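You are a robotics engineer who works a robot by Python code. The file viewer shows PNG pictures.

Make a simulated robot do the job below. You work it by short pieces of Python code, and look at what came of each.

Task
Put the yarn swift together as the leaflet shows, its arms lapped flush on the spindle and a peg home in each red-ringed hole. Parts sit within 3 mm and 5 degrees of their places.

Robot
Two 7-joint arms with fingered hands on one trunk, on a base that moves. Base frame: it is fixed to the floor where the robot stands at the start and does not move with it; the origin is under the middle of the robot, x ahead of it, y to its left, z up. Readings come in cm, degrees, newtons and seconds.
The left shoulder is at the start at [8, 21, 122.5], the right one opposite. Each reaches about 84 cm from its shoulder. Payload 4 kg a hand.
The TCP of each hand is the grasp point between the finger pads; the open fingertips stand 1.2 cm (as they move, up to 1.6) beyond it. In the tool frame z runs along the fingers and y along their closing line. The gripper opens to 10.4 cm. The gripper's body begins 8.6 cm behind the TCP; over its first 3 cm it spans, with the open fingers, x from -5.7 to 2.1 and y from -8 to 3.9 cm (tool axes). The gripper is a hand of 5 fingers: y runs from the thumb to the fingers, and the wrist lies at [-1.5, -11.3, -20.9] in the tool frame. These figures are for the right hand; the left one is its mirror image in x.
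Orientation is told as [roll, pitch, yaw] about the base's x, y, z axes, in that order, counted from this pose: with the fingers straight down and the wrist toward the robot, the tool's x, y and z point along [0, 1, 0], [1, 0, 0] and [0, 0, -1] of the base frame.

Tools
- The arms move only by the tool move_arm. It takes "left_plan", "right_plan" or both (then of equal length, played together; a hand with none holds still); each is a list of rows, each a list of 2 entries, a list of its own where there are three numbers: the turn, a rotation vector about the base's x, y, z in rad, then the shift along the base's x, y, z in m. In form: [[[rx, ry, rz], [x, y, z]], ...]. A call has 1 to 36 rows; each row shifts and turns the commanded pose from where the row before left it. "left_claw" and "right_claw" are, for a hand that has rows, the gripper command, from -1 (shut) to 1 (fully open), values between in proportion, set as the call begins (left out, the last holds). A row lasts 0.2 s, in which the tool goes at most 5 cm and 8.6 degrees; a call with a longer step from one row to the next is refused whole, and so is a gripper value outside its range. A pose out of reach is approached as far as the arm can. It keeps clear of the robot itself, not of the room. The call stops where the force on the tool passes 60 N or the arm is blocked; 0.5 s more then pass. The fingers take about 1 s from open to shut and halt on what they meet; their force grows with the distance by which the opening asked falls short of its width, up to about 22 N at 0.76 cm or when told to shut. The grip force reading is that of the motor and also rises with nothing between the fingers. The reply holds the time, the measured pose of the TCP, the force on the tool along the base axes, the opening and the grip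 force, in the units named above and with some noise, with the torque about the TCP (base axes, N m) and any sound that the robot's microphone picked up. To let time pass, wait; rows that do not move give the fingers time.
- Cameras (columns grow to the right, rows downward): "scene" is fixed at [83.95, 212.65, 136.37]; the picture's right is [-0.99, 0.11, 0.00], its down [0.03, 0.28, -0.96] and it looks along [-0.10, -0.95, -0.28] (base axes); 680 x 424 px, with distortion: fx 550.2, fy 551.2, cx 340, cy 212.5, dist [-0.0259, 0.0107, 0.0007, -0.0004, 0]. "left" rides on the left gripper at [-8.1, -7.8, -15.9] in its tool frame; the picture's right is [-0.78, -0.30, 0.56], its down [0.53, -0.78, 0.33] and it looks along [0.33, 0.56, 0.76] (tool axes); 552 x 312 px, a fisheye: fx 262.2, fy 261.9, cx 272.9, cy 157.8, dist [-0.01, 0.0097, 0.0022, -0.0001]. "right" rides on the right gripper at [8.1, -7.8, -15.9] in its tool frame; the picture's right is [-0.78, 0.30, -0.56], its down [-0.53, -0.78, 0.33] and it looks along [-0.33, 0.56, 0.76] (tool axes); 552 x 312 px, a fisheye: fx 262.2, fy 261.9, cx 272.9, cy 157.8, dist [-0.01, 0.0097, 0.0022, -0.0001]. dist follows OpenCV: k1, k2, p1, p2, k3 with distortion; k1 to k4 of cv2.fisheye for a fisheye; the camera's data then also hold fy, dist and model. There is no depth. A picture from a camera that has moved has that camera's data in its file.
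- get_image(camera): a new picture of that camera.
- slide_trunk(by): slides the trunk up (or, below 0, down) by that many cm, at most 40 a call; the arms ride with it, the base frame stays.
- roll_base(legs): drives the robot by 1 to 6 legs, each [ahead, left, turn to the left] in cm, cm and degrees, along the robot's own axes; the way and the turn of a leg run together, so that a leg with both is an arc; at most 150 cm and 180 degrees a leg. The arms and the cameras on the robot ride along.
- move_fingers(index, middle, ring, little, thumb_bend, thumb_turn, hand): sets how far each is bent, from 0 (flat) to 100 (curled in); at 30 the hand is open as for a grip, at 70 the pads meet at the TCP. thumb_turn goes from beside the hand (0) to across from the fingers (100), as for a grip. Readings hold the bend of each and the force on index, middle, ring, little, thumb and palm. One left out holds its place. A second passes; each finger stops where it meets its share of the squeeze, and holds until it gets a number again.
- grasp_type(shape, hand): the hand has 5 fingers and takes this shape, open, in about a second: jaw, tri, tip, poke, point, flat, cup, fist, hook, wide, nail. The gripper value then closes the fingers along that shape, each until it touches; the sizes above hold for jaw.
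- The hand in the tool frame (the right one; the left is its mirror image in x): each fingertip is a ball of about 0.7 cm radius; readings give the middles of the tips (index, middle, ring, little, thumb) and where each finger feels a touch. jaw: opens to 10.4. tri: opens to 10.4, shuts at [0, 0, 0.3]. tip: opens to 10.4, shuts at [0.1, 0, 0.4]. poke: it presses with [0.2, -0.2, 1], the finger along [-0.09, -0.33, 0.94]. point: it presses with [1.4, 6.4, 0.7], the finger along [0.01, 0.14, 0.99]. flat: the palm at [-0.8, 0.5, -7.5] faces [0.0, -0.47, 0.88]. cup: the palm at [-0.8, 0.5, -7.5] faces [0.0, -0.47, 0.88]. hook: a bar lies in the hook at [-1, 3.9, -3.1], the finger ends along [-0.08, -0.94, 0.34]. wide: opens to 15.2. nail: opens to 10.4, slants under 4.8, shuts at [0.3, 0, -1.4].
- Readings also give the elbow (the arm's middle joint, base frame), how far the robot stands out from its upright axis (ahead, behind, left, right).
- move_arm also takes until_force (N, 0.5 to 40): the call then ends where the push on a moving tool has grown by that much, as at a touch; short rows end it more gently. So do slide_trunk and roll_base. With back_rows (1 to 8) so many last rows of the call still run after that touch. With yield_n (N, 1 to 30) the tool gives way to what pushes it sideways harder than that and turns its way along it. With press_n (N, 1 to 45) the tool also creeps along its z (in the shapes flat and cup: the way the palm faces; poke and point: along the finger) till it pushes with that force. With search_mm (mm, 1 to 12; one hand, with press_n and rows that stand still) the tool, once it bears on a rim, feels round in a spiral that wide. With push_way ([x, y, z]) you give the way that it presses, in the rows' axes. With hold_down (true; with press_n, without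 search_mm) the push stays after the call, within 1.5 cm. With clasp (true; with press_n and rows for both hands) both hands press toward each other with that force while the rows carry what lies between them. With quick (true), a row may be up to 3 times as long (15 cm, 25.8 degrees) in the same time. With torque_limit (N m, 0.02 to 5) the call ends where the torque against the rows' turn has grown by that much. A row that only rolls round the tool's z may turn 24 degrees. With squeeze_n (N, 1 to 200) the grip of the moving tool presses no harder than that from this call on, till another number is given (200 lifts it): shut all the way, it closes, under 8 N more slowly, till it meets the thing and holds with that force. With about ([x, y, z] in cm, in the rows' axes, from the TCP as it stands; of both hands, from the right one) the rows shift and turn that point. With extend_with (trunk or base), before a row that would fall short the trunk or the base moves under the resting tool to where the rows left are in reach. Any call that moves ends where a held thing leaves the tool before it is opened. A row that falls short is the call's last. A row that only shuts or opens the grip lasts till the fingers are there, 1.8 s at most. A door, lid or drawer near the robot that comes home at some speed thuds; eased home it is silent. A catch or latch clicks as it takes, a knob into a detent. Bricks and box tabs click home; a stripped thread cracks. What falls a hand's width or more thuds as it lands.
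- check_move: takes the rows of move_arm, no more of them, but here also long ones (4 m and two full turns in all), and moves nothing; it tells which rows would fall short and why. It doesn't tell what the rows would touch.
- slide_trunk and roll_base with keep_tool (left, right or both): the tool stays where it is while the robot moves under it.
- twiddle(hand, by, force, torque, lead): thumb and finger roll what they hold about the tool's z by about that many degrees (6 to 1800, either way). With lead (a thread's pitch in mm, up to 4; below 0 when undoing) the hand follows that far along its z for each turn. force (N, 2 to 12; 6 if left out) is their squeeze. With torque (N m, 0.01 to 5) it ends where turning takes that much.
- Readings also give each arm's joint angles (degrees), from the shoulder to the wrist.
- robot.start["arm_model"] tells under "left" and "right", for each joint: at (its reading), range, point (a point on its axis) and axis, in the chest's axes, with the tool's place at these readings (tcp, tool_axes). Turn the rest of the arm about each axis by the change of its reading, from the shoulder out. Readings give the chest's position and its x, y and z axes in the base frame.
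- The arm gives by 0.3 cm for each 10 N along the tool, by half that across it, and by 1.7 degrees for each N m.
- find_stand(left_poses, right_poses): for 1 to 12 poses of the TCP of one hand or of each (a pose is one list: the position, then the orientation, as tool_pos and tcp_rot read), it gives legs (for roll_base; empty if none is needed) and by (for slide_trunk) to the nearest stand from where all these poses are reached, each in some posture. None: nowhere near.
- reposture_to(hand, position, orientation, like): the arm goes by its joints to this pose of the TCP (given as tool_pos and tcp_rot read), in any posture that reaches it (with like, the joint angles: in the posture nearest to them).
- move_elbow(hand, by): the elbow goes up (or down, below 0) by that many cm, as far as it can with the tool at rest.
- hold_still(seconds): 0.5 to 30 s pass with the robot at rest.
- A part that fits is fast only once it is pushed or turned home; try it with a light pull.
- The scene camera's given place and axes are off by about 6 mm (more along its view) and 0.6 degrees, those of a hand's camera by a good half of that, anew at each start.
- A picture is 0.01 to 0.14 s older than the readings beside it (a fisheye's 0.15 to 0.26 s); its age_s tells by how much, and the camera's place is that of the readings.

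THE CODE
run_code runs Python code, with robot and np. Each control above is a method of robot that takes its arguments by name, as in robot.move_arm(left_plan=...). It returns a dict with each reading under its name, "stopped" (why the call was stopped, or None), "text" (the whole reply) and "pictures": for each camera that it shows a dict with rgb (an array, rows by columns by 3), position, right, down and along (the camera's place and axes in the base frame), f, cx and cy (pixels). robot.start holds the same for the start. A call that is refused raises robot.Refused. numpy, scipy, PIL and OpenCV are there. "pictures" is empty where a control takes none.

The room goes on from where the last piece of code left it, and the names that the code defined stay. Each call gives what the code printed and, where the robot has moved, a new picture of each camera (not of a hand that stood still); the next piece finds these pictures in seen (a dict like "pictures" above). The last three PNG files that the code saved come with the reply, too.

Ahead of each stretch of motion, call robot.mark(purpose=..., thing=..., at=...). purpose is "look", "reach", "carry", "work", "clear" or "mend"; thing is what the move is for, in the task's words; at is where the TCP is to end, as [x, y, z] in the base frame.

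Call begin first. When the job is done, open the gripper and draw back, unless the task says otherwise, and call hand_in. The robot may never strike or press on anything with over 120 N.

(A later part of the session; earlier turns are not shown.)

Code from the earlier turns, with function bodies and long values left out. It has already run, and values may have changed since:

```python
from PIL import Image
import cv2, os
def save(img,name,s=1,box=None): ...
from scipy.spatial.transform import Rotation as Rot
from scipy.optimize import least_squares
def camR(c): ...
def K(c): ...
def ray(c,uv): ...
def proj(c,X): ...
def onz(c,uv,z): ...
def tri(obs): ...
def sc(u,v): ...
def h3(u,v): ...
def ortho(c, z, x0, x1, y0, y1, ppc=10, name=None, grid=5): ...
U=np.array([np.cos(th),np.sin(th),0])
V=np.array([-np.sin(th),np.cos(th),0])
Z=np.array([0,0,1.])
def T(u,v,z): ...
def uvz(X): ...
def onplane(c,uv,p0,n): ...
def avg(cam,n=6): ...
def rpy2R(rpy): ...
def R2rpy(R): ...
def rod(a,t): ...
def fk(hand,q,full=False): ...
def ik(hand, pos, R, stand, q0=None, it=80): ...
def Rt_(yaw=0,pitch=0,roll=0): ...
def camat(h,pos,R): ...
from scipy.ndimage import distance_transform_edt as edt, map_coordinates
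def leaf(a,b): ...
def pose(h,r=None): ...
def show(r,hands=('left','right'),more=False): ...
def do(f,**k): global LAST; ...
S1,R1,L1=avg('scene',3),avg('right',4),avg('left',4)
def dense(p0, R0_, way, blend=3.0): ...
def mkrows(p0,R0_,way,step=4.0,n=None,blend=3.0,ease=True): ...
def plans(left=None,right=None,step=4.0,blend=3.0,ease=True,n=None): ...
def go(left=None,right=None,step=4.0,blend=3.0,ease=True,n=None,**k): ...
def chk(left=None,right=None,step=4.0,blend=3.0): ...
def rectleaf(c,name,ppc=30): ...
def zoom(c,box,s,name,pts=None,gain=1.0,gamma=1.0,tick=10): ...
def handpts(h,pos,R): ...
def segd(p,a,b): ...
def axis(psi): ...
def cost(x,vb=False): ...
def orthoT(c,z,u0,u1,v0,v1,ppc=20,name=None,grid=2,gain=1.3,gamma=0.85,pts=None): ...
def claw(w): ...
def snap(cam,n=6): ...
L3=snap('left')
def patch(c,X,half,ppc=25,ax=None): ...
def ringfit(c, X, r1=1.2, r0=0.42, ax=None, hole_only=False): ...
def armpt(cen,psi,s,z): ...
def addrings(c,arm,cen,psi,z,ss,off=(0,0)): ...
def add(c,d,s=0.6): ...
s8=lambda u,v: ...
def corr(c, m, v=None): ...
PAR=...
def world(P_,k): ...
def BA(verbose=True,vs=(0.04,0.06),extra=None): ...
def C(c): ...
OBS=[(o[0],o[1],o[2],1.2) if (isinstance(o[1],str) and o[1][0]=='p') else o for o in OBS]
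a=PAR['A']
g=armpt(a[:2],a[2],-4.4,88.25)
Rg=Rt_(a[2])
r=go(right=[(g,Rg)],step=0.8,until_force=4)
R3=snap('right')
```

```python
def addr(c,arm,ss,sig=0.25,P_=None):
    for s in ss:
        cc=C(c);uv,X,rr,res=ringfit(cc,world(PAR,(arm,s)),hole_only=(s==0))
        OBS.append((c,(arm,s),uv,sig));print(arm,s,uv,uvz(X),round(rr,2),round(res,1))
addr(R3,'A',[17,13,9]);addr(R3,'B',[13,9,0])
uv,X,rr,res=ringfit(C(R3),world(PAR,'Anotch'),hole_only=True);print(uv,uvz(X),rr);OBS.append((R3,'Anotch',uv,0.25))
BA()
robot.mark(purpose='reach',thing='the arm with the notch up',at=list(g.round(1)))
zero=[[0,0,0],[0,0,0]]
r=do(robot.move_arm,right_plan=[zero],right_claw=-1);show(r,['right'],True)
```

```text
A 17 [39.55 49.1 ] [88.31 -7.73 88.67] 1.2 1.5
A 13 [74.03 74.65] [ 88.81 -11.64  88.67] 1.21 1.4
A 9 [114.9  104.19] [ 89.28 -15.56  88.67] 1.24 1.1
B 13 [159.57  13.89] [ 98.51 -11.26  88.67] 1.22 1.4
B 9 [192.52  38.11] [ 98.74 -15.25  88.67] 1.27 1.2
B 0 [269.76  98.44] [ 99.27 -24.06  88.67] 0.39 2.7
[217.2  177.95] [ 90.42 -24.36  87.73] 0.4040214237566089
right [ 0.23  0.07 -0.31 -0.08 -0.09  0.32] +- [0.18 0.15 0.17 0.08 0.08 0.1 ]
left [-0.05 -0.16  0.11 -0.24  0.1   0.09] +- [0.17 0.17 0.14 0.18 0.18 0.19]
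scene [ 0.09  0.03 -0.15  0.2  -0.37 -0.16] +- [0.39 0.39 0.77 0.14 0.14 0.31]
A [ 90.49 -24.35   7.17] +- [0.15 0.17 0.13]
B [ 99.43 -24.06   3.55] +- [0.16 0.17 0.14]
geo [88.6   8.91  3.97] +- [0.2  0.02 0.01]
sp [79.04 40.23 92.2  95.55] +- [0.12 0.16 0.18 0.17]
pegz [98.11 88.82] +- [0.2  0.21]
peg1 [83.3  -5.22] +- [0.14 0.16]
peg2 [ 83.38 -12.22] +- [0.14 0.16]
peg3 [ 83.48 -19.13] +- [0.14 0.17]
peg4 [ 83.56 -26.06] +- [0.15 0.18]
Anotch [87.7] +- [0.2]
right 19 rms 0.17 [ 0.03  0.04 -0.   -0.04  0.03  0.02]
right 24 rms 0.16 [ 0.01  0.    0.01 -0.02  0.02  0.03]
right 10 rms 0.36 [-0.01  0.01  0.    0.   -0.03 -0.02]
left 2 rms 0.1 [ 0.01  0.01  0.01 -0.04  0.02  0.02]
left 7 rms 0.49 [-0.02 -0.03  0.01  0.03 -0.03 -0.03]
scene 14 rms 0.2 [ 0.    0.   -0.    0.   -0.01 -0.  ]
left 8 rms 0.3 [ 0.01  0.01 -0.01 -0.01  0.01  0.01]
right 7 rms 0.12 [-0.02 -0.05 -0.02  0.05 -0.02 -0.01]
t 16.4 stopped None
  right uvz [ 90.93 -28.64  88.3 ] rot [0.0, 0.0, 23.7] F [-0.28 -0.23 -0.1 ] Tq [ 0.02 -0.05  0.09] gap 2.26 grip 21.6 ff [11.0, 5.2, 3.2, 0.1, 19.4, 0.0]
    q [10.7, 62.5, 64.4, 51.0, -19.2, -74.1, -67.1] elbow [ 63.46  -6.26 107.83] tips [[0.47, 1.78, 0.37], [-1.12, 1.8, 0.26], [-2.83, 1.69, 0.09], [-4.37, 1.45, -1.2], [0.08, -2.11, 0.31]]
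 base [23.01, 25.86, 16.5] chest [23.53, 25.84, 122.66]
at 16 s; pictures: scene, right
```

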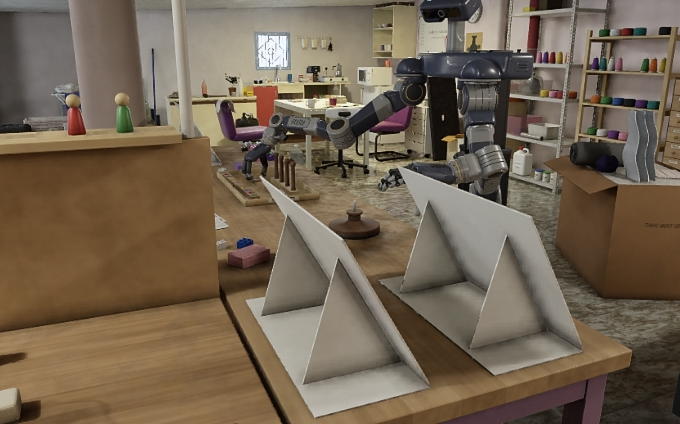

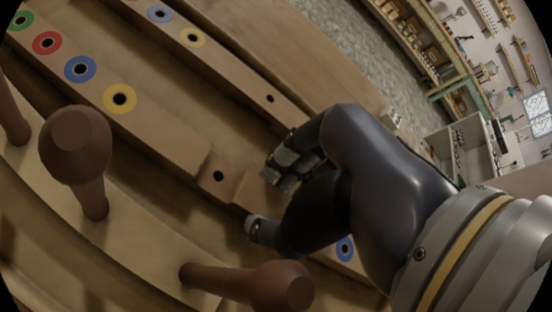

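```python
R4=snap('right')
MT={'right':(np.array([8.1,-7.8,-15.9]),),'left':(np.array([-8.1,-7.8,-15.9]),)}
def armfit(c,Pg,Rg_,ss,notch=None,iters=2,vb=True):
    # arm frame: origin = middle of top face, x along the arm, z up; returns observations
    cc=C(c);obs=[]
    for s in ss:
        d=0 if s==0 else np.sign(s)*(PAR['geo'][1]+PAR['geo'][2]*(abs(s)-9)/4)
        loc=np.array([d,0,(notch if (s==0 and notch) else 0)])
        uv,X,rr,res=ringfit(cc,Pg+Rg_@loc,ax=(Rg_[:,0],Rg_[:,1]),hole_only=(s==0))
        if vb: print('   ',s,uv,'off',Rg_.T@(X-Pg)-loc,'r',round(rr,2),'res',round(res,1))
        obs.append((cc,loc,uv))
    return obs
def armR(psi,tilt=0,roll=0):
    x=T(*axis(psi));return np.c_[x,np.cross(Z,x),Z]@Rot.from_euler('yx',[-tilt,roll],degrees=True).as_matrix()
def armsolve(obs,P0,psi,zprior=None,tprior=None):
    def f(x):
        Rr=armR(x[3],x[4]);e=[(proj(c,x[:3]+Rr@loc)-uv)/0.2 for c,loc,uv in obs]
        e=list(np.concatenate(e))
        if zprior: e.append((x[2]-zprior[0])/zprior[1])
        if tprior: e.append((x[4]-tprior[0])/tprior[1])
        return np.array(e)
    o=least_squares(f,np.r_[P0,psi,0]);sd=np.sqrt(np.diag(np.linalg.inv(o.jac.T@o.jac)))
    print('arm centre',uvz(o.x[:3]),'psi %.2f tilt %.2f'%tuple(o.x[3:]),'sd',sd,'rms px %.2f'%(0.2*np.sqrt(np.mean(o.fun**2))))
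    return o.x
P0=T(90.55,-24.35,88.6)
ob=armfit(R4,P0,armR(4.9),[21,17,13,9,0],notch=-0.9);xa=armsolve(ob,P0,5)
p,Rr=pose('right');inhand=(Rr.T@(xa[:3]-p),Rr.T@armR(*xa[3:]));print(inhand)
robot.mark(purpose='carry',thing='the arm with the notch up',at=list(T(78.3,36,98.5).round(1)))
r=go(right=[(p+[0,0,15.5],Rr)],step=3.5);show(r,['right'],True)
R5=snap('right');p,Rr=pose('right');P0=p+Rr@inhand[0]
ob=armfit(R5,P0,Rr@inhand[1],[21,17,13,9,0],notch=-0.9);xa=armsolve(ob,P0,5)
inhand=(Rr.T@(xa[:3]-p),Rr.T@armR(*xa[3:]));print(inhand)
```

```text
21 [19.74 19.87] off [-0.24  0.04  0.  ] r 1.24 res 8.3
    17 [46.62 42.19] off [-0.19  0.03  0.  ] r 1.2 res 1.4
    13 [79.75 68.27] off [-0.15 -0.01  0.  ] r 1.2 res 1.4
    9 [119.01  98.59] off [-0.11 -0.02  0.  ] r 1.24 res 0.8
    0 [217.95 175.7 ] off [-0.04 -0.07 -0.  ] r 0.4 res 5.8
arm centre [ 90.68 -24.4   88.49] psi 5.14 tilt -0.14 sd [0.02 0.01 0.04 0.09 0.15] rms px 0.06
(array([ 4.24,  0.29, -0.19]), array([[ 1.  ,  0.04,  0.  ],
       [ 0.04, -1.  ,  0.  ],
       [ 0.  ,  0.  , -1.  ]]))
t 18.2 stopped None
  right uvz [ 91.02 -28.72 103.84] rot [-0.1, -0.1, 23.6] F [ 0.21  0.36 -1.6 ] Tq [-0.04 -0.01  0.01] gap 2.19 grip 22.2 ff [11.7, 5.1, 2.9, 0.0, 19.7, 0.0]
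    q [10.1, 77.5, 58.8, 57.2, -27.8, -90.8, -60.7] elbow [ 66.42  -6.46 114.82] tips [[0.61, 1.78, 0.44], [-1.1, 1.69, 0.32], [-2.83, 1.64, 0.0], [-4.37, 1.45, -1.2], [0.16, -2.18, 0.38]]
 base [23.01, 25.86, 16.5] chest [23.72, 25.71, 122.3]
    21 [26.97 16.29] off [ 0.04 -0.65  0.  ] r 1.39 res 12.6
    17 [50.17 50.73] off [-0.77  0.39  0.  ] r 1.11 res 2.2
    13 [81.58 74.61] off [-0.41  0.31 -0.  ] r 1.14 res 2.3
    9 [119.1  102.67] off [-0.16  0.28  0.  ] r 1.19 res 1.0
    0 [217.01 176.26] off [-0.01  0.12  0.  ] r 0.41 res 7.1
arm centre [ 90.78 -24.59 103.31] psi 4.42 tilt 0.98 sd [0.02 0.01 0.04 0.09 0.16] rms px 3.05
(array([4.14, 0.27, 0.52]), array([[ 1.  ,  0.05, -0.02],
       [ 0.05, -1.  ,  0.  ],
       [-0.02, -0.  , -1.  ]]))
at 18 s; pictures: scene, right
```

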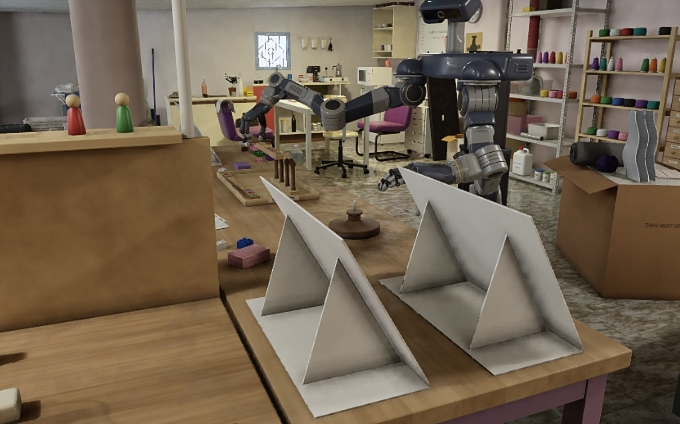

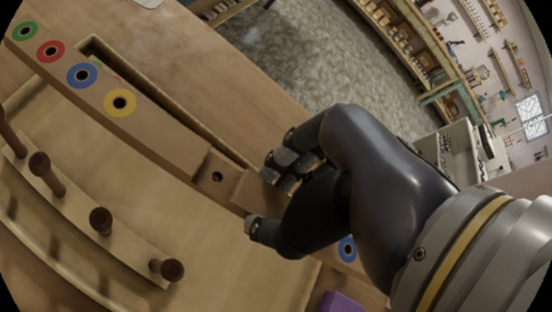

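```python
def track(c,x0,ss,notch=None,guess=None,vb=True,**k):
    x=np.array(x0,float)
    if guess:
        obs=[(C(c),np.array([0 if s==0 else np.sign(s)*(PAR['geo'][1]+PAR['geo'][2]*(abs(s)-9)/4),0,notch if (s==0 and notch) else 0]),np.array(uv,float)) for s,uv in guess.items()]
        x=armsolve(obs,x[:3],x[3])
    for i in range(2):
        obs=armfit(c,x[:3],armR(x[3],x[4]),ss,notch,vb=(vb and i==1));x=armsolve(obs,x[:3],x[3],**k)
    return x,obs
xa,ob=track(R5,xa,[21,17,13,9,0],-0.9,{21:(24,31),17:(50.2,50.7),13:(81.6,74.6),9:(119.1,102.7),0:(217,176.3)})
inhand=(Rr.T@(xa[:3]-p),Rr.T@armR(*xa[3:]));print(inhand)
def armedges(x,L=22.7,w=1.5,t=1.8,n=60):
    Rr=armR(x[3],x[4]);s=np.linspace(-L,L,n)
    return np.array([x[:3]+Rr@[a,b,z] for a in s for b in(-w,w) for z in(0,-t)])
zoom(R5,(0,0,400,312),3.5,'a.png',proj(C(R5),armedges(xa)),gain=1.4)
S3=snap('scene',3);zoom(S3,(205,100,325,200),9,'b.png',proj(C(S3),armedges(xa,n=12)));
```

```text
arm centre [ 90.68 -24.45 103.99] psi 4.41 tilt -3.52 sd [0.02 0.01 0.05 0.09 0.16] rms px 0.22
arm centre [ 90.66 -24.45 103.99] psi 4.26 tilt -3.49 sd [0.02 0.01 0.05 0.09 0.16] rms px 0.08
    21 [24.65 30.21] off [ 0.   -0.01  0.  ] r 1.18 res 1.7
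    17 [50.14 50.71] off [-0.    0.01  0.  ] r 1.2 res 1.3
    13 [81.55 74.59] off [ 0.   -0.01  0.  ] r 1.21 res 1.6
    9 [119.06 102.62] off [-0.    0.01  0.  ] r 1.25 res 0.9
    0 [216.99 176.25] off [-0.   -0.01  0.  ] r 0.41 res 7.0
arm centre [ 90.66 -24.45 103.99] psi 4.26 tilt -3.49 sd [0.02 0.01 0.05 0.09 0.16] rms px 0.08
(array([ 4.29,  0.18, -0.16]), array([[ 1.  ,  0.05,  0.06],
       [ 0.05, -1.  ,  0.  ],
       [ 0.06, -0.  , -1.  ]]))
at 18 s; pictures: a.png, b.png
```

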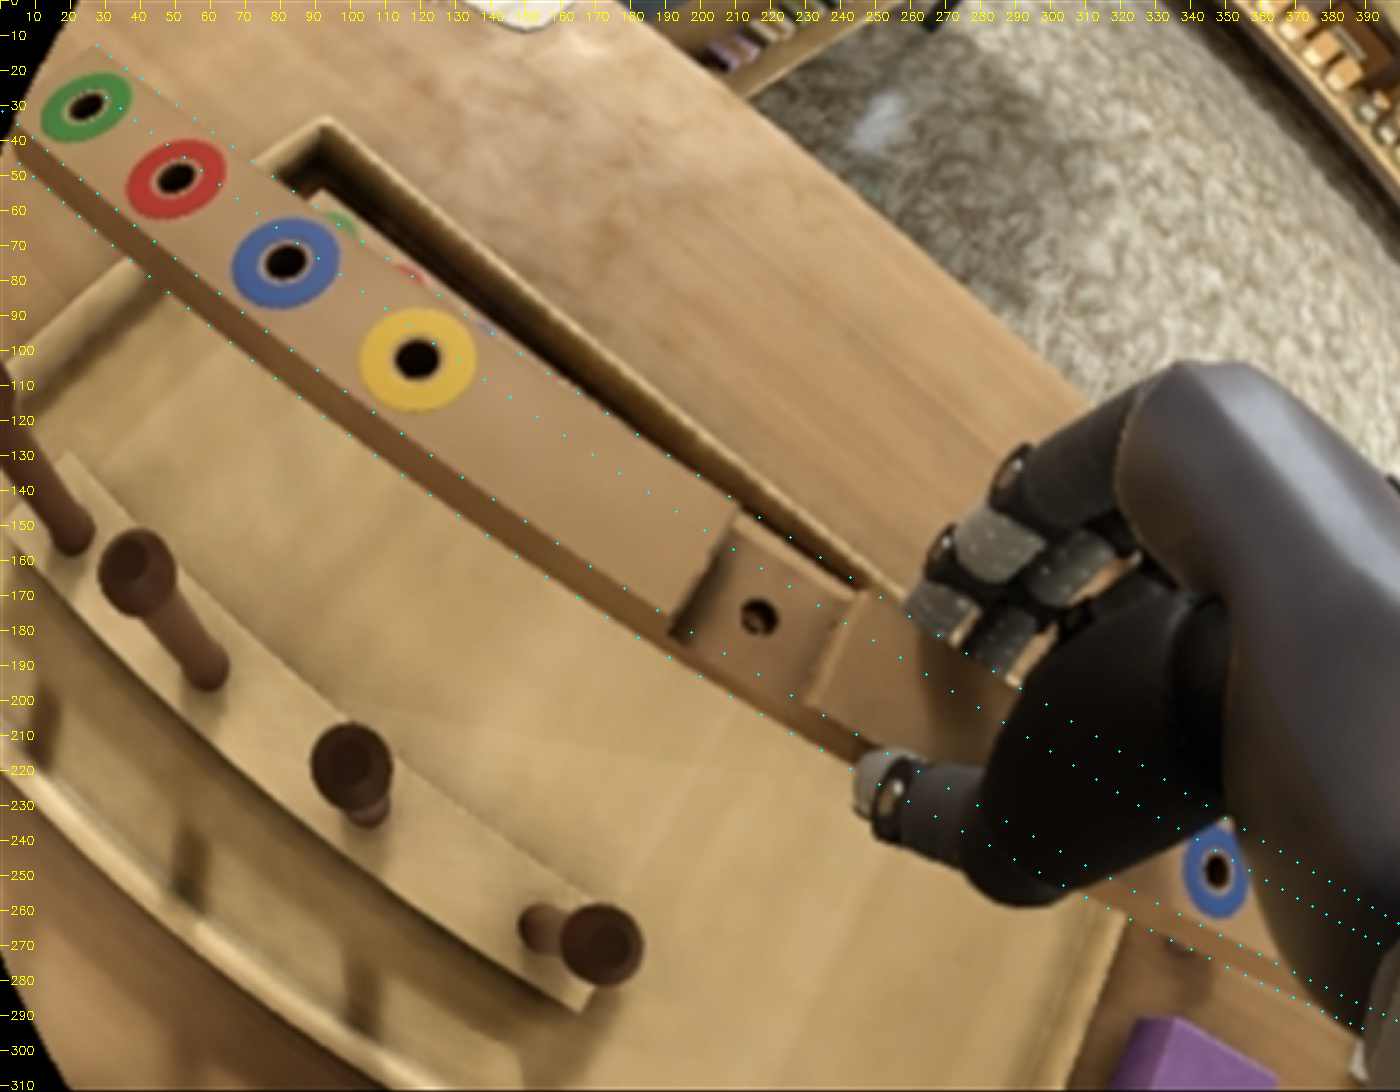

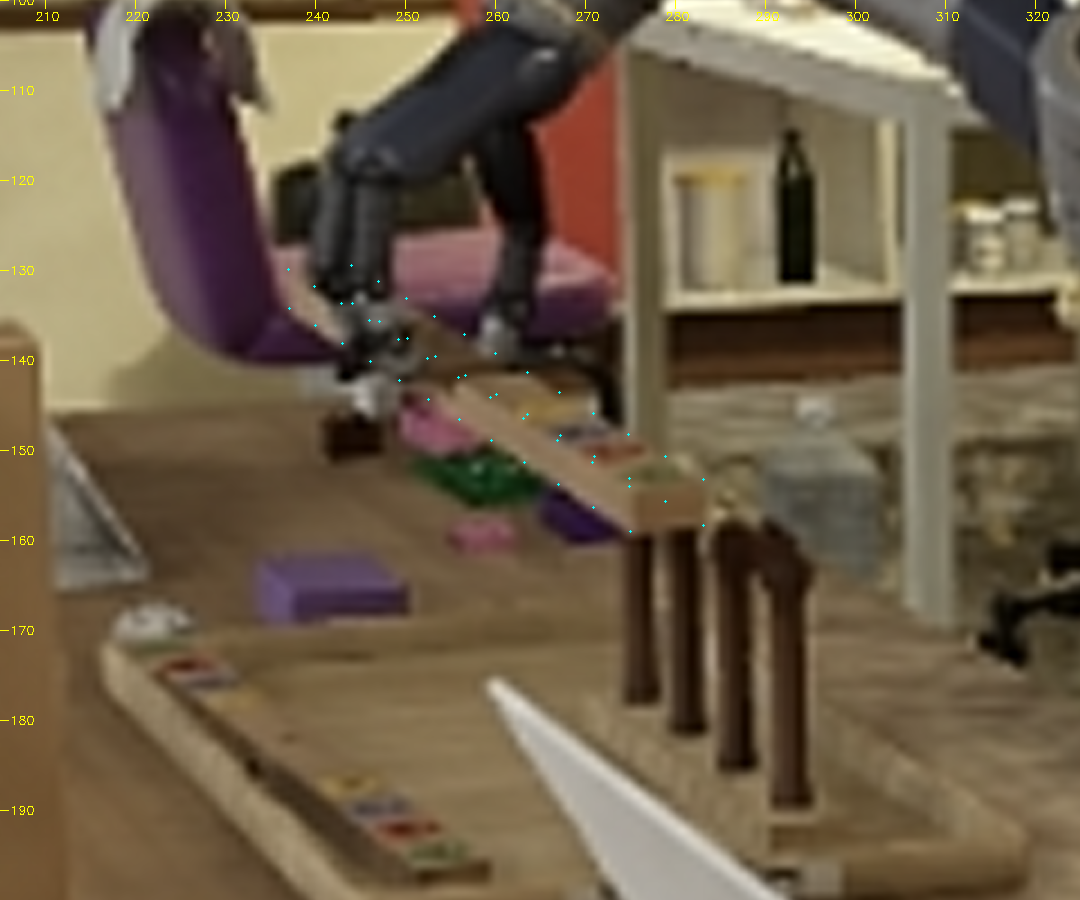

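```python
def toolfor(Pa,Ra,ih=None):
    ih=ih or inhand;Rt=Ra@ih[1].T;return (Pa-Rt@ih[0],Rt)
sp=PAR['sp']
way=[toolfor(T(90,-14,105),armR(3)),toolfor(T(85,22,104.5),armR(-6)),toolfor(T(81,35,99.6),armR(-9.5)),toolfor(T(sp[0],sp[1],98.7),armR(-10))]
chk(right=way,blend=8)
robot.mark(purpose='carry',thing='the arm with the notch up',at=list(way[-1][0].round(1)))
r=go(right=way,blend=8,step=3.6);show(r,more=True)
R6=snap('right');L4=snap('left');S4=snap('scene',3)
p,Rr=pose('right');Ra=Rr@inhand[1]
def x_from(Pa,Ra):
    d=uvz(Ra[:,0]);return np.r_[Pa,np.degrees(np.arctan2(-d[0],d[1])),np.degrees(np.arcsin(d[2]))]
xa=x_from(p+Rr@inhand[0],Ra)
zoom(R6,(0,0,400,312),3.5,'a.png',proj(C(R6),armedges(xa)),gain=1.2)
zoom(L4,(300,0,552,220),5,'b.png',proj(C(L4),armedges(xa)),gain=1.2);
```

```text
every row is in reach
right fingertips at the last pose, as now bent (base frame): [[66.5, 57.8, 97.9], [66.7, 56.1, 97.9], [67.0, 54.4, 98.1], [67.0, 52.8, 99.2], [62.6, 56.6, 98.0]]
t 23.5 stopped None
  left uvz [ 76.87  63.78 101.28] rot [-5.9, -37.8, 4.2] F [ 0.08 -0.44  0.7 ] Tq [ 0.03 -0.01  0.03] gap 10.36 grip 0.1 ff [0.0, 0.0, 0.1, 0.0, 0.1, 0.0]
    q [70.6, 28.0, -14.2, 90.4, 75.6, -81.4, -53.8] elbow [41.39 50.59 95.1 ] tips [[-0.63, 5.86, 0.28], [1.05, 5.9, 0.4], [2.83, 6.0, 0.0], [4.33, 5.67, -1.94], [0.03, -5.87, 0.18]]
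  right uvz [78.22 36.11 98.26] rot [3.4, -0.2, 9.8] F [-0.34  0.62 -2.2 ] Tq [-0.08  0.01  0.03] gap 2.13 grip 22.1 ff [11.5, 5.5, 2.7, 0.0, 19.5, 0.0]
    q [-76.7, 60.1, 46.4, 68.7, -61.7, -79.7, 35.8] elbow [ 41.85  22.15 106.82] tips [[0.61, 1.78, 0.44], [-1.13, 1.76, 0.36], [-2.69, 1.68, 0.01], [-4.37, 1.45, -1.2], [0.04, -2.13, 0.25]]
 base [23.01, 25.86, 16.5] chest [23.48, 25.96, 122.65]
at 23 s; pictures: scene, right, a.png, b.png
```

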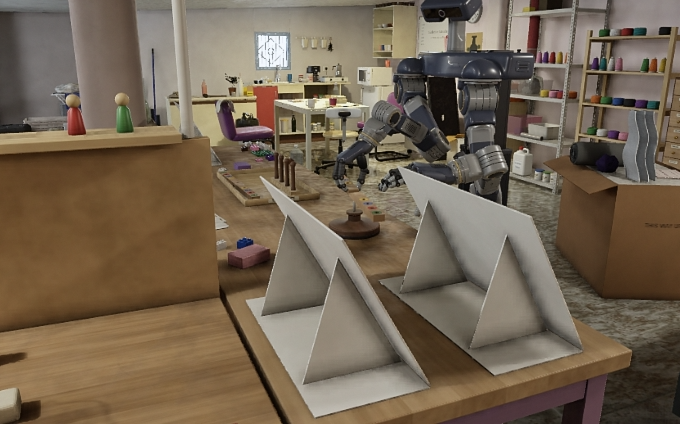

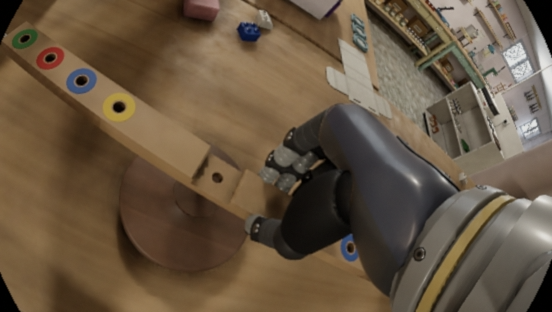

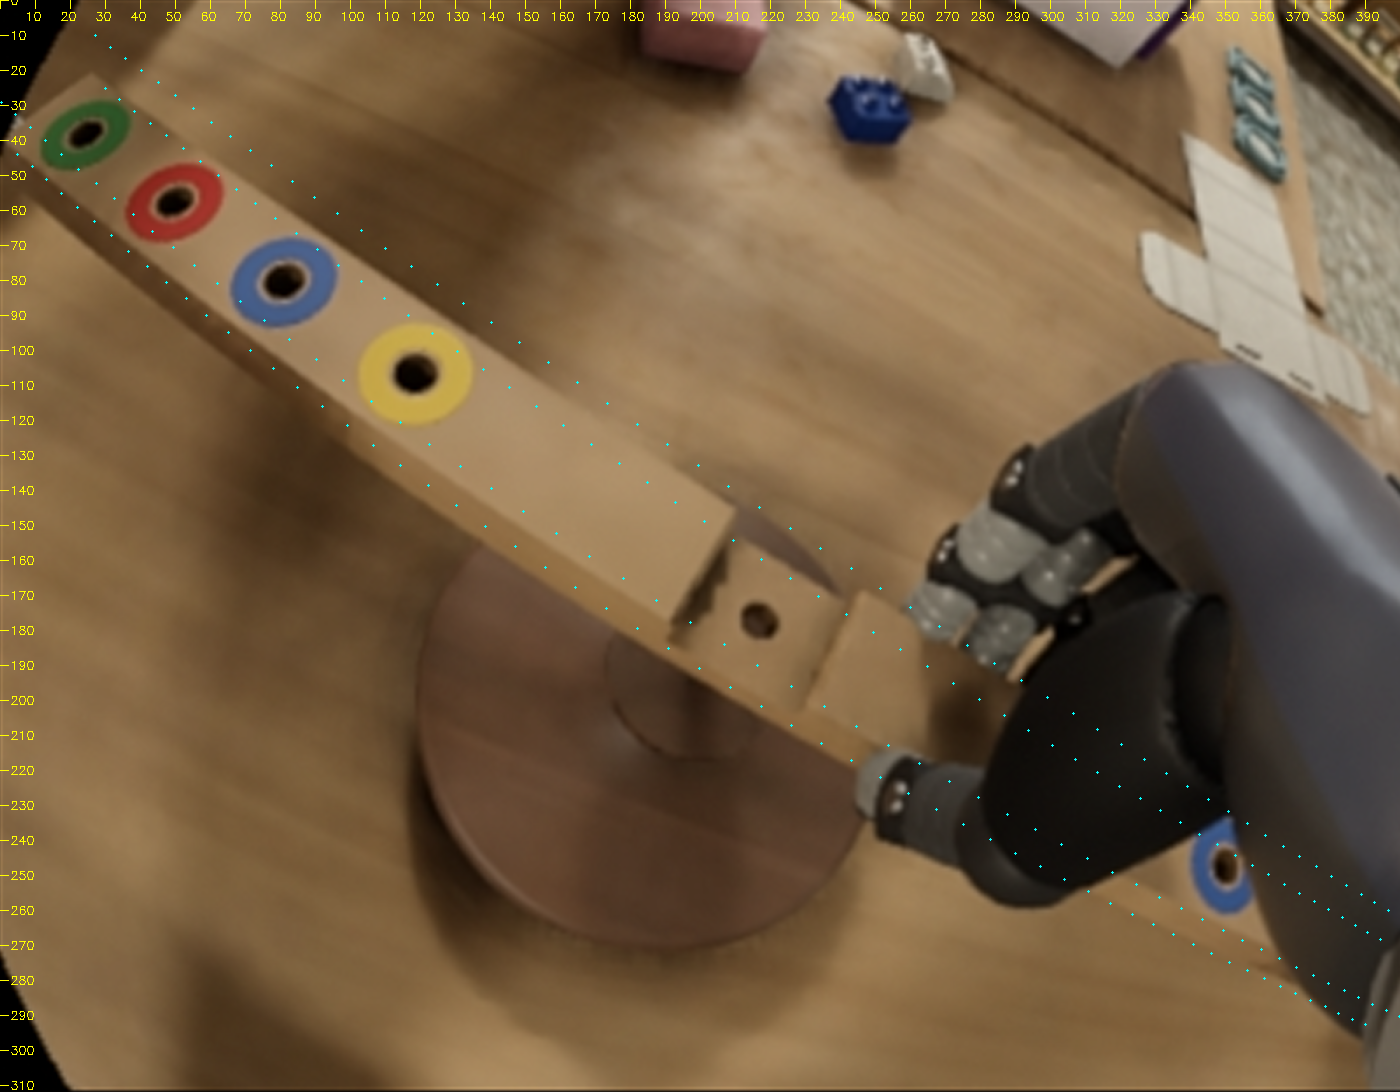

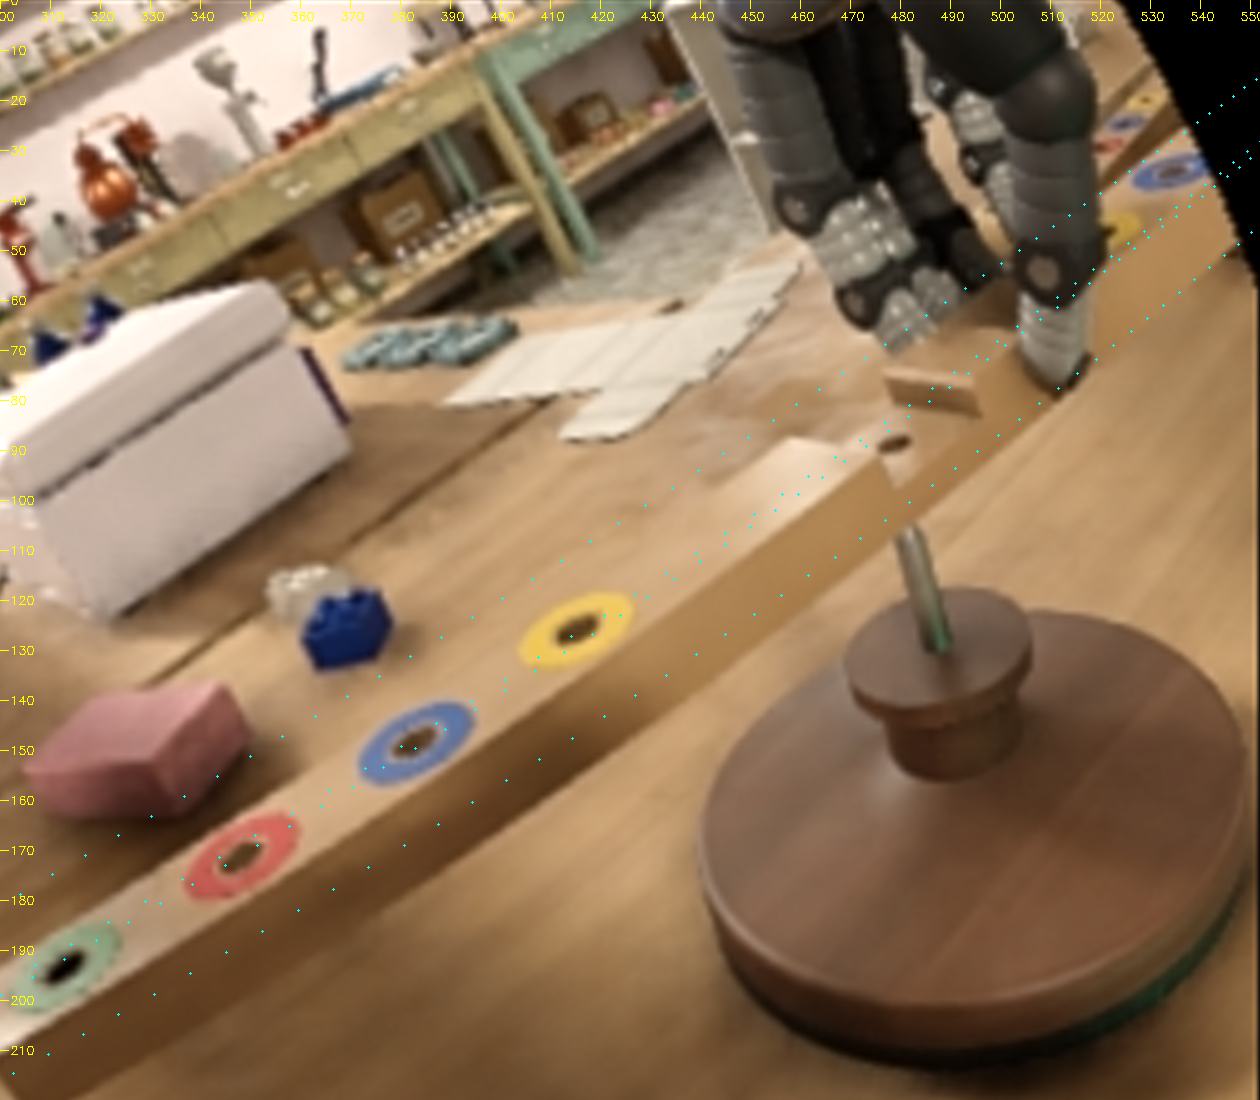

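```python
def sdist(P_,s): g=P_['geo'];return 0 if s==0 else np.sign(s)*(g[1]+g[2]*(abs(s)-9)/4)
_world0=world
def world(P_,k):
    if isinstance(k,tuple) and len(P_[k[0]])==6:
        a=P_[k[0]];Rr=armR(a[3],a[4],a[5])
        loc=np.array([0,0,P_['Anotch'][0]-P_['geo'][0]]) if k[1]=='n' else np.array([sdist(P_,k[1]),0,0])
        return T(*a[:3])+Rr@loc
    return _world0(P_,k)
def addarm(c,name,ss,sig=0.25,guess=None):
    for s in ss:
        a=PAR[name];Rr=armR(a[3],a[4],a[5]);cc=C(c);X0=world(PAR,(name,s))
        if guess and s in guess: X0=onplane(cc,guess[s],X0,Rr[:,2])
        uv,X,rr,res=ringfit(cc,X0,ax=(Rr[:,0],Rr[:,1]),hole_only=(s in(0,'n')))
        OBS.append((c,(name,s),uv,sig));print(c['cam'],s,uv,round(rr,2),round(res,1))
def circedges(c,cen,r,angs,w=0.35,minmag=2.0):
    cc=C(c);g=cv2.GaussianBlur(c['rgb'].astype(np.float32),(0,0),0.5);out=[]
    for a in np.radians(angs):
        prof=0;rs=np.linspace(r-w,r+w,41)
        for da in (-0.15/r,0,0.15/r):
            d=np.cos(a+da)*U+np.sin(a+da)*V;uv=proj(cc,cen+rs[:,None]*d)
            prof=prof+np.stack([map_coordinates(g[...,k],[uv[:,1],uv[:,0]],order=3,prefilter=False,mode='nearest') for k in range(3)],1)/3
        gr=np.linalg.norm(np.gradient(prof,axis=0),axis=1)/np.linalg.norm(np.gradient(uv,axis=0),axis=1);i=np.argmax(gr)
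        if 2<i<38 and gr[i]>minmag:
            den=gr[i-1]-2*gr[i]+gr[i+1];ii=i+(0.5*(gr[i-1]-gr[i+1])/den if den<0 else 0)
            out.append(proj(cc,cen+np.interp(ii,np.arange(41),rs)*(np.cos(a)*U+np.sin(a)*V)))
    return np.array(out)
PAR['A6']=np.r_[uvz(xa[:3]),-10,-2,0]
addarm(R6,'A6',[21,17,13,9,'n'],guess={21:(24.5,38),17:(50,58),13:(81,80.5),9:(118.7,106.7),'n':(217,177.2)})
addarm(L4,'A6',[21,17,13,9],guess={21:(312.6,193.6),17:(348,171.4),13:(383,148.4),9:(415.4,125.8)})
OBS.append((L4,('A6','n'),(478.9,88.6),0.3));OBS.append((L4,('A6',-13),(534.5,34.4),0.5));OBS.append((R6,('A6',-13),(350.2,247.2),0.5))
sp=PAR['sp']
tiles=[]
for c,box in [(L4,(455,95,525,165)),(R6,(160,165,240,245)),(L1,(365,100,430,165)),(R1,(0,130,60,190))]:
    e=circedges(c,T(*sp[:3]),2.3,np.arange(0,360,10));print(len(e),np.linalg.norm(onz(C(c),e,sp[2])-T(*sp[:3]),axis=1))
    tiles.append(zoom(c,box,560/(box[2]-box[0]),None,e,gain=1.5,gamma=0.8)[:559,:559])
Image.fromarray(np.vstack([np.hstack(tiles[:2]),np.hstack(tiles[2:])])).save('a.png')
```

```text
right 21 [24.35 38.07] 1.17 2.0
right 17 [49.53 57.39] 1.18 2.2
right 13 [80.97 80.11] 1.19 1.4
right 9 [118.38 106.65] 1.22 0.7
right n [216.96 177.28] 0.4 4.5
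left 21 [312.64 193.57] 1.2 1.5
left 17 [348.16 171.42] 1.18 2.1
left 13 [382.93 148.28] 1.17 2.4
left 9 [415.24 126.07] 1.21 1.5
26 [2.59 2.46 2.46 2.45 2.45 2.41 2.32 2.32 2.28 2.25 2.23 2.2  2.6  2.43 2.32 2.25 2.18 2.2  2.23 2.27 2.32 2.38 2.41 2.45 2.51 2.57]
22 [2.59 2.44 2.17 2.42 2.49 2.5  2.5  2.49 2.5  2.49 2.49 2.29 2.31 2.3  2.41 2.28 2.36 2.34 2.36 2.35 2.39 2.01]
33 [2.41 2.4  2.4  2.41 2.41 2.38 2.34 2.37 2.39 2.44 2.54 2.34 2.37 2.4  2.41 2.45 2.59 2.44 2.53 2.44 2.42 2.38 2.38 2.42 2.42 2.35 2.36 2.39 2.4  2.35 2.38
 2.39 2.01]
27 [2.43 2.5  2.52 2.52 2.48 2.48 2.45 2.41 2.39 2.37 2.45 2.43 2.21 2.3  2.31 2.31 2.32 2.3  2.29 2.27 2.24 2.53 2.47 2.41 2.38 2.37 2.39]
at 23 s; pictures: a.png
```

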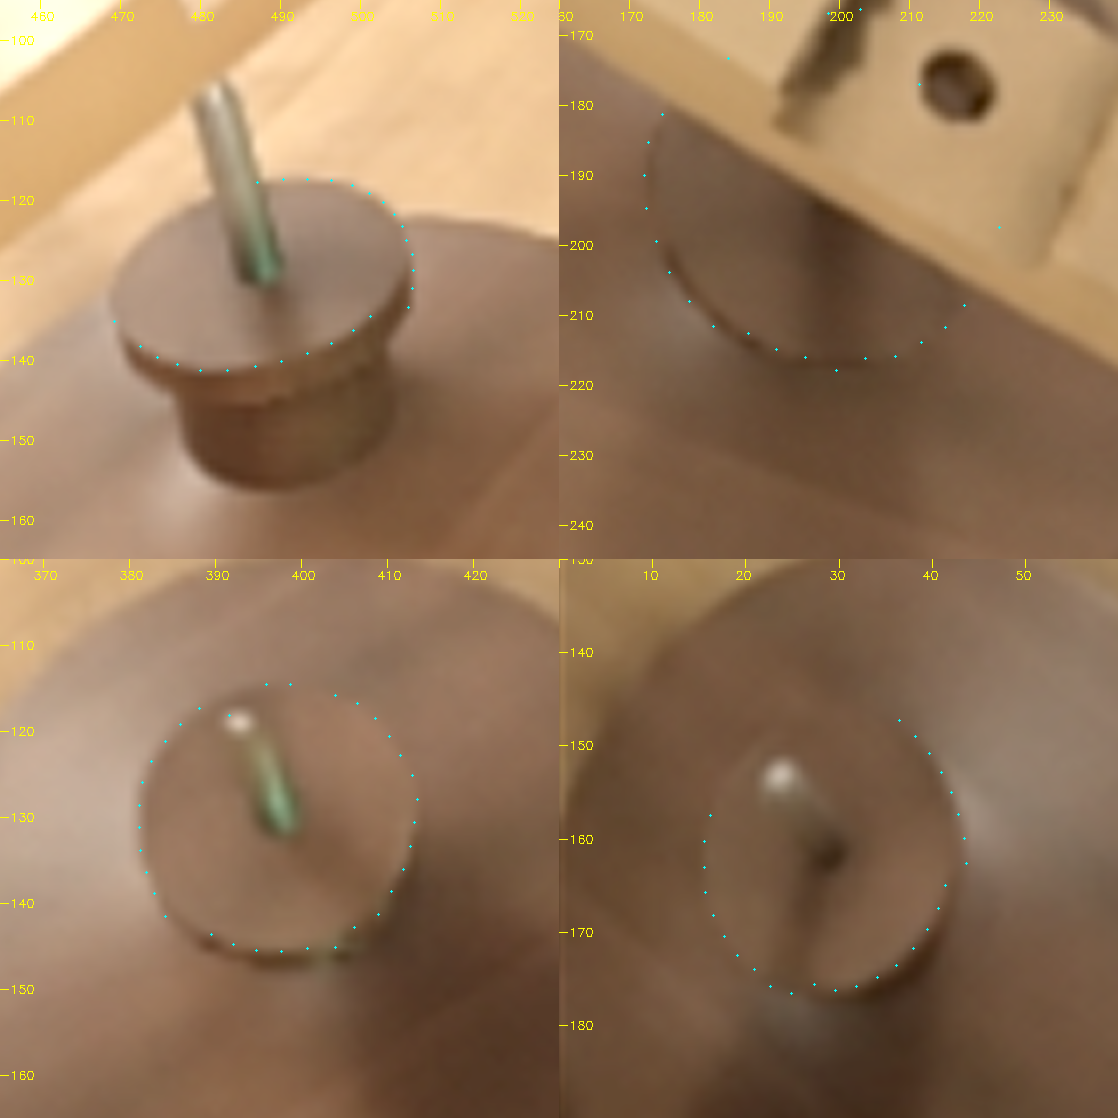

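```python
def circfit(c,cen,r,angs,w=0.3,free=False,minmag=1.5):
    cen=np.array(cen,float)
    for it in range(2):
        e=circedges(c,cen,r,angs,w,minmag);X=onz(C(c),e,cen[2])
        f=lambda x:np.linalg.norm(X[:,:2]-x[:2],axis=1)-(x[2] if free else r)
        o=least_squares(f,np.r_[cen[:2],r] if free else cen[:2],loss='cauchy',f_scale=0.03);cen[:2]=o.x[:2]
        if free:r=o.x[2]
    print(c['cam'],len(e),uvz(cen),round(r,3),'mad',np.median(np.abs(o.fun)).round(3),proj(C(c),cen))
    return proj(C(c),cen),e
OBS=[o for o in OBS if not(o[1]=='foot' and o[0] is not S1)]
for c,angs in [(L1,np.arange(0,360,6)),(R1,np.arange(0,360,6)),(L3,np.arange(0,360,6)),(L4,np.arange(0,360,6)),(R6,np.arange(70,235,5))]:
    uv,e=circfit(c,T(*sp[:3]),2.4,angs);OBS.append((c,'foot',uv,0.3))
OBS.append((L4,'tip',(481.0,103.5),0.6))
add(R6,dict(pcb=(184.5,15.3),pbb=(213,21)),1.2);OBS.pop()
BA(vs=(0.06,0.08))
for c,angs in [(L1,np.arange(0,360,6)),(R1,np.arange(0,360,6)),(L4,np.arange(0,360,6)),(R6,np.arange(70,235,5))]:
    circfit(c,T(*PAR['sp'][:2],88.6),7.4,angs,0.4,free=True)
```

```text
left 56 [79.03 40.23 92.2 ] 2.4 mad 0.023 [396.91 129.57]
right 54 [79.07 40.36 92.2 ] 2.4 mad 0.03 [ 28.85 160.84]
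left 57 [79.12 40.19 92.2 ] 2.4 mad 0.014 [486.22 129.49]
left 57 [79.28 40.28 92.2 ] 2.4 mad 0.027 [487.08 128.62]
right 30 [79.   40.32 92.2 ] 2.4 mad 0.014 [197.7  191.84]
right [ 0.19  0.04 -0.2  -0.03 -0.12  0.23] +- [0.15 0.15 0.13 0.09 0.08 0.09]
left [ 0.06 -0.19  0.25 -0.3   0.06  0.06] +- [0.14 0.15 0.13 0.15 0.15 0.15]
scene [ 0.23 -0.15 -0.08  0.14 -0.41 -0.34] +- [0.39 0.38 0.76 0.15 0.15 0.29]
A [ 90.6  -24.32   7.27] +- [0.14 0.17 0.12]
B [ 99.57 -24.02   3.67] +- [0.15 0.17 0.14]
geo [88.44  8.94  3.98] +- [0.16 0.02 0.01]
sp [79.04 40.35 92.32 95.59] +- [0.12 0.15 0.16 0.15]
pegz [98.  88.7] +- [0.17 0.18]
peg1 [83.35 -5.19] +- [0.14 0.16]
peg2 [ 83.44 -12.19] +- [0.13 0.15]
peg3 [ 83.55 -19.11] +- [0.14 0.16]
peg4 [ 83.65 -26.05] +- [0.14 0.17]
Anotch [87.57] +- [0.16]
A6 [78.92 40.21 98.18 -8.78 -1.61  2.43] +- [0.13 0.15 0.15 0.15 0.15 2.34]
right 19 rms 0.17 [ 0.05  0.04 -0.01 -0.02  0.03  0.05]
right 24 rms 0.16 [ 0.03  0.02 -0.01 -0.04  0.03  0.04]
right 10 rms 0.4 [-0.04  0.   -0.02 -0.01 -0.07  0.  ]
left 2 rms 0.07 [ 0.    0.03  0.01 -0.07  0.    0.01]
scene 14 rms 0.19 [ 0.   -0.   -0.    0.   -0.01 -0.01]
left 7 rms 0.49 [-0.07 -0.03  0.04  0.02 -0.08 -0.02]
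left 8 rms 0.35 [ 0.    0.01 -0.01 -0.01 -0.    0.01]
right 7 rms 0.12 [-0.02 -0.06  0.    0.04 -0.02 -0.03]
right 8 rms 0.36 [ 0.   -0.    0.03  0.03  0.01 -0.03]
left 8 rms 0.16 [ 0.08 -0.03 -0.02  0.02  0.09  0.01]
left 52 [78.94 40.44 88.6 ] 7.38 mad 0.025 [400.18 140.59]
right 43 [79.05 40.25 88.6 ] 7.372 mad 0.047 [ 35.05 168.52]
left 55 [78.99 40.47 88.6 ] 7.304 mad 0.051 [492.68 155.56]
right 30 [79.07 40.31 88.6 ] 7.358 mad 0.047 [189.23 200.65]
at 23 s; pictures: none, as the robot has not moved
```

```python
def rel(h,shift,rotvec=(0,0,0),about=None,n=1,hold=0):
    # rows for a relative move; shift in cm (base axes), rotation about a world point
    p,_=pose(h);rv=np.array(rotvec,float);d=np.array(shift,float)
    if about is not None: d=d+(Rot.from_rotvec(rv).as_matrix()-np.eye(3))@(p-np.array(about))
    return [[[float(x) for x in rv/n],[float(x) for x in d/100/n]] for i in range(n)]+[zero]*hold
a=PAR['A6'];sp=PAR['sp'];Hn=world(PAR,('A6','n'));Ra=armR(a[3],a[4],0)
rv=Rot.from_matrix(armR(a[3],0.3,0)@Ra.T).as_rotvec()
d=T(sp[0],sp[1],0)-Hn*[1,1,0]+[0,0,-0.45];print(uvz(d),np.degrees(rv))
r=do(robot.move_arm,right_plan=rel('right',d,rv,Hn,2));show(r,['right'])
R7=snap('right');L5=snap('left')
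PAR['A7']=np.r_[uvz(T(*a[:3])+d),a[3],0,0]
def both(name,cR,cL,ssR,ssL,angR=np.arange(70,235,5),angL=np.arange(0,360,6)):
    if cR is not None:
        addarm(cR,name,ssR);uv,e=circfit(cR,T(*PAR['sp'][:3]),2.4,angR);OBS.append((cR,'foot',uv,0.3))
    if cL is not None:
        addarm(cL,name,ssL);uv,e=circfit(cL,T(*PAR['sp'][:3]),2.4,angL);OBS.append((cL,'foot',uv,0.3))
both('A7',R7,L5,[21,17,13,9,'n'],[21,17,13,9,'n'],angL=np.r_[np.arange(60,270,5)])
BA(False,vs=(0.08,0.08));print(PAR['A7'],PAR['sp'],uvz(world(PAR,('A7','n'))))
ax=np.array([T(*PAR['sp'][:2],z) for z in np.arange(92.3,99,0.5)])
t1=zoom(R7,(160,140,260,240),7,None,proj(C(R7),ax),gain=1.4,gamma=0.8);t2=zoom(L5,(440,60,540,160),7,None,proj(C(L5),ax),gain=1.1)
Image.fromarray(np.hstack([t1,t2])).save('a.png')
```

```text
[ 0.16  0.16 -0.45] [1.89 0.26 0.  ]
t 24.4 stopped None
  right uvz [78.54 36.3  97.55] rot [5.3, -0.1, 9.5] F [ 0.   0.  -1.3] Tq [-0.03 -0.03  0.  ] gap 2.13 grip 22.3 ff [11.5, 5.4, 2.6, 0.0, 19.5, 0.0]
right 21 [24.44 37.98] 1.2 2.0
right 17 [49.71 57.26] 1.21 2.2
right 13 [81.11 80.03] 1.22 1.3
right 9 [118.46 106.58] 1.26 0.7
right n [216.98 177.28] 0.42 4.5
right 11 [79.18 40.37 92.32] 2.4 mad 0.034 [203.87 194.92]
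left 21 [310.01 189.73] 1.23 1.7
left 17 [345.79 168.94] 1.21 2.6
left 13 [380.68 147.  ] 1.2 2.7
left 9 [413.29 126.09] 1.24 1.5
left n [477.57  91.44] 0.35 16.5
left 38 [79.21 40.47 92.32] 2.4 mad 0.015 [486.86 128.78]
[79.02 40.49 97.93 -9.32  0.05  1.61] [79.07 40.31 92.22 95.51] [78.99 40.49 97.06]
at 24 s; pictures: scene, right, a.png
```

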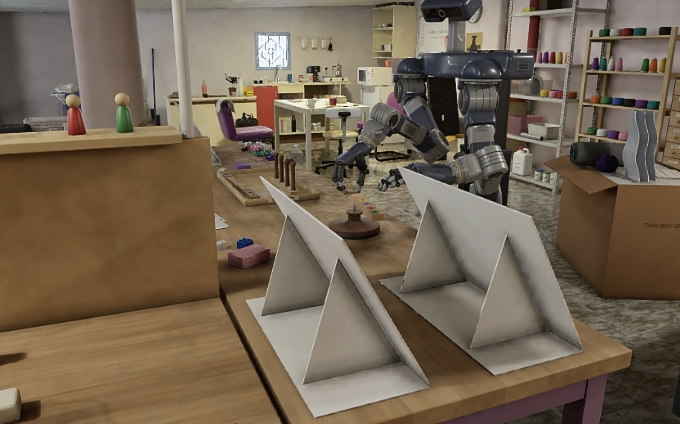

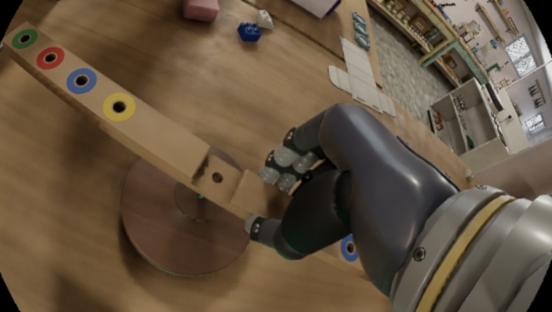

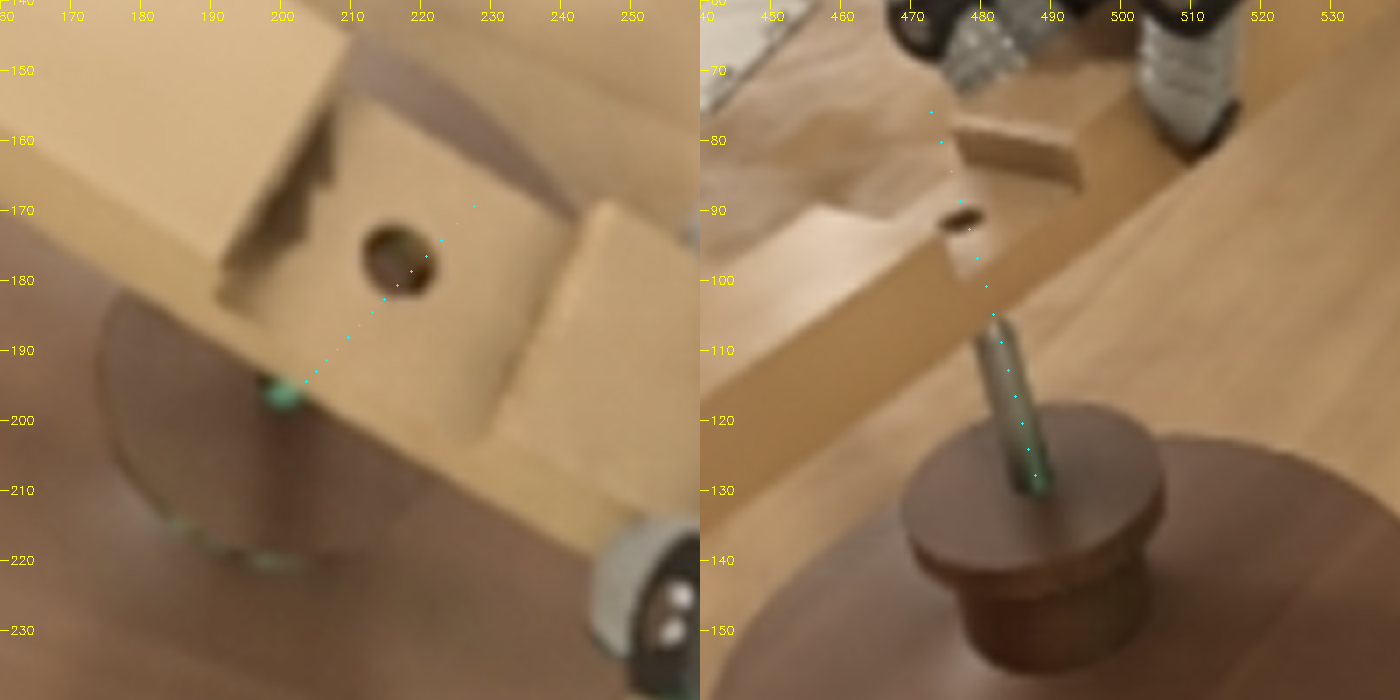

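```python
OBS=[o for o in OBS if not(o[1]=='foot' and o[0] is R7)]
cen=onz(C(R7),(200,194),PAR['sp'][2])
uv,e=circfit(R7,cen,2.4,np.arange(70,235,5),minmag=0.8);OBS.append((R7,'foot',uv,0.3))
uvb,eb=circfit(R7,cen*[1,1,0]+[0,0,88.6],7.37,np.arange(70,235,4),0.4)
BA(False,vs=(0.08,0.08));print(PAR['A7'],PAR['sp'],uvz(world(PAR,('A7','n'))),PAR['A6'])
for o in OBS:
    if o[0] is R7 or o[0] is L5: print(o[0]['cam'],o[1],np.array(o[2])-proj(C(o[0]),world(PAR,o[1])))
ax=np.array([T(*PAR['sp'][:2],z) for z in np.arange(92.3,99,0.5)])
t1=zoom(R7,(160,140,260,240),7,None,np.r_[proj(C(R7),ax),e],gain=1.6,gamma=0.8);t2=zoom(L5,(440,60,540,160),7,None,proj(C(L5),ax),gain=1.1)
Image.fromarray(np.hstack([t1,t2])).save('a.png')
```

```text
right 32 [79.   40.68 92.22] 2.4 mad 0.042 [199.47 193.94]
right 42 [79.02 40.66 88.6 ] 7.37 mad 0.07 [191.53 203.1 ]
[79.19 40.25 97.84 -9.19  0.15  1.45] [79.09 40.41 92.3  95.57] [79.17 40.25 96.96] [78.98 40.24 98.16 -8.75 -1.54  2.3 ]
right ('A7', 21) [ 0.06 -0.05]
right ('A7', 17) [-0.16 -0.04]
right ('A7', 13) [ 0.12 -0.04]
right ('A7', 9) [-0.02  0.12]
right ('A7', 'n') [ 0.02 -0.06]
left ('A7', 21) [-0.08  0.01]
left ('A7', 17) [0.15 0.2 ]
left ('A7', 13) [ 0.04 -0.17]
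left ('A7', 9) [-0.19  0.03]
left ('A7', 'n') [0.14 0.  ]
left foot [-0.25 -0.06]
right foot [-0.25 -0.03]
at 24 s; pictures: a.png
```

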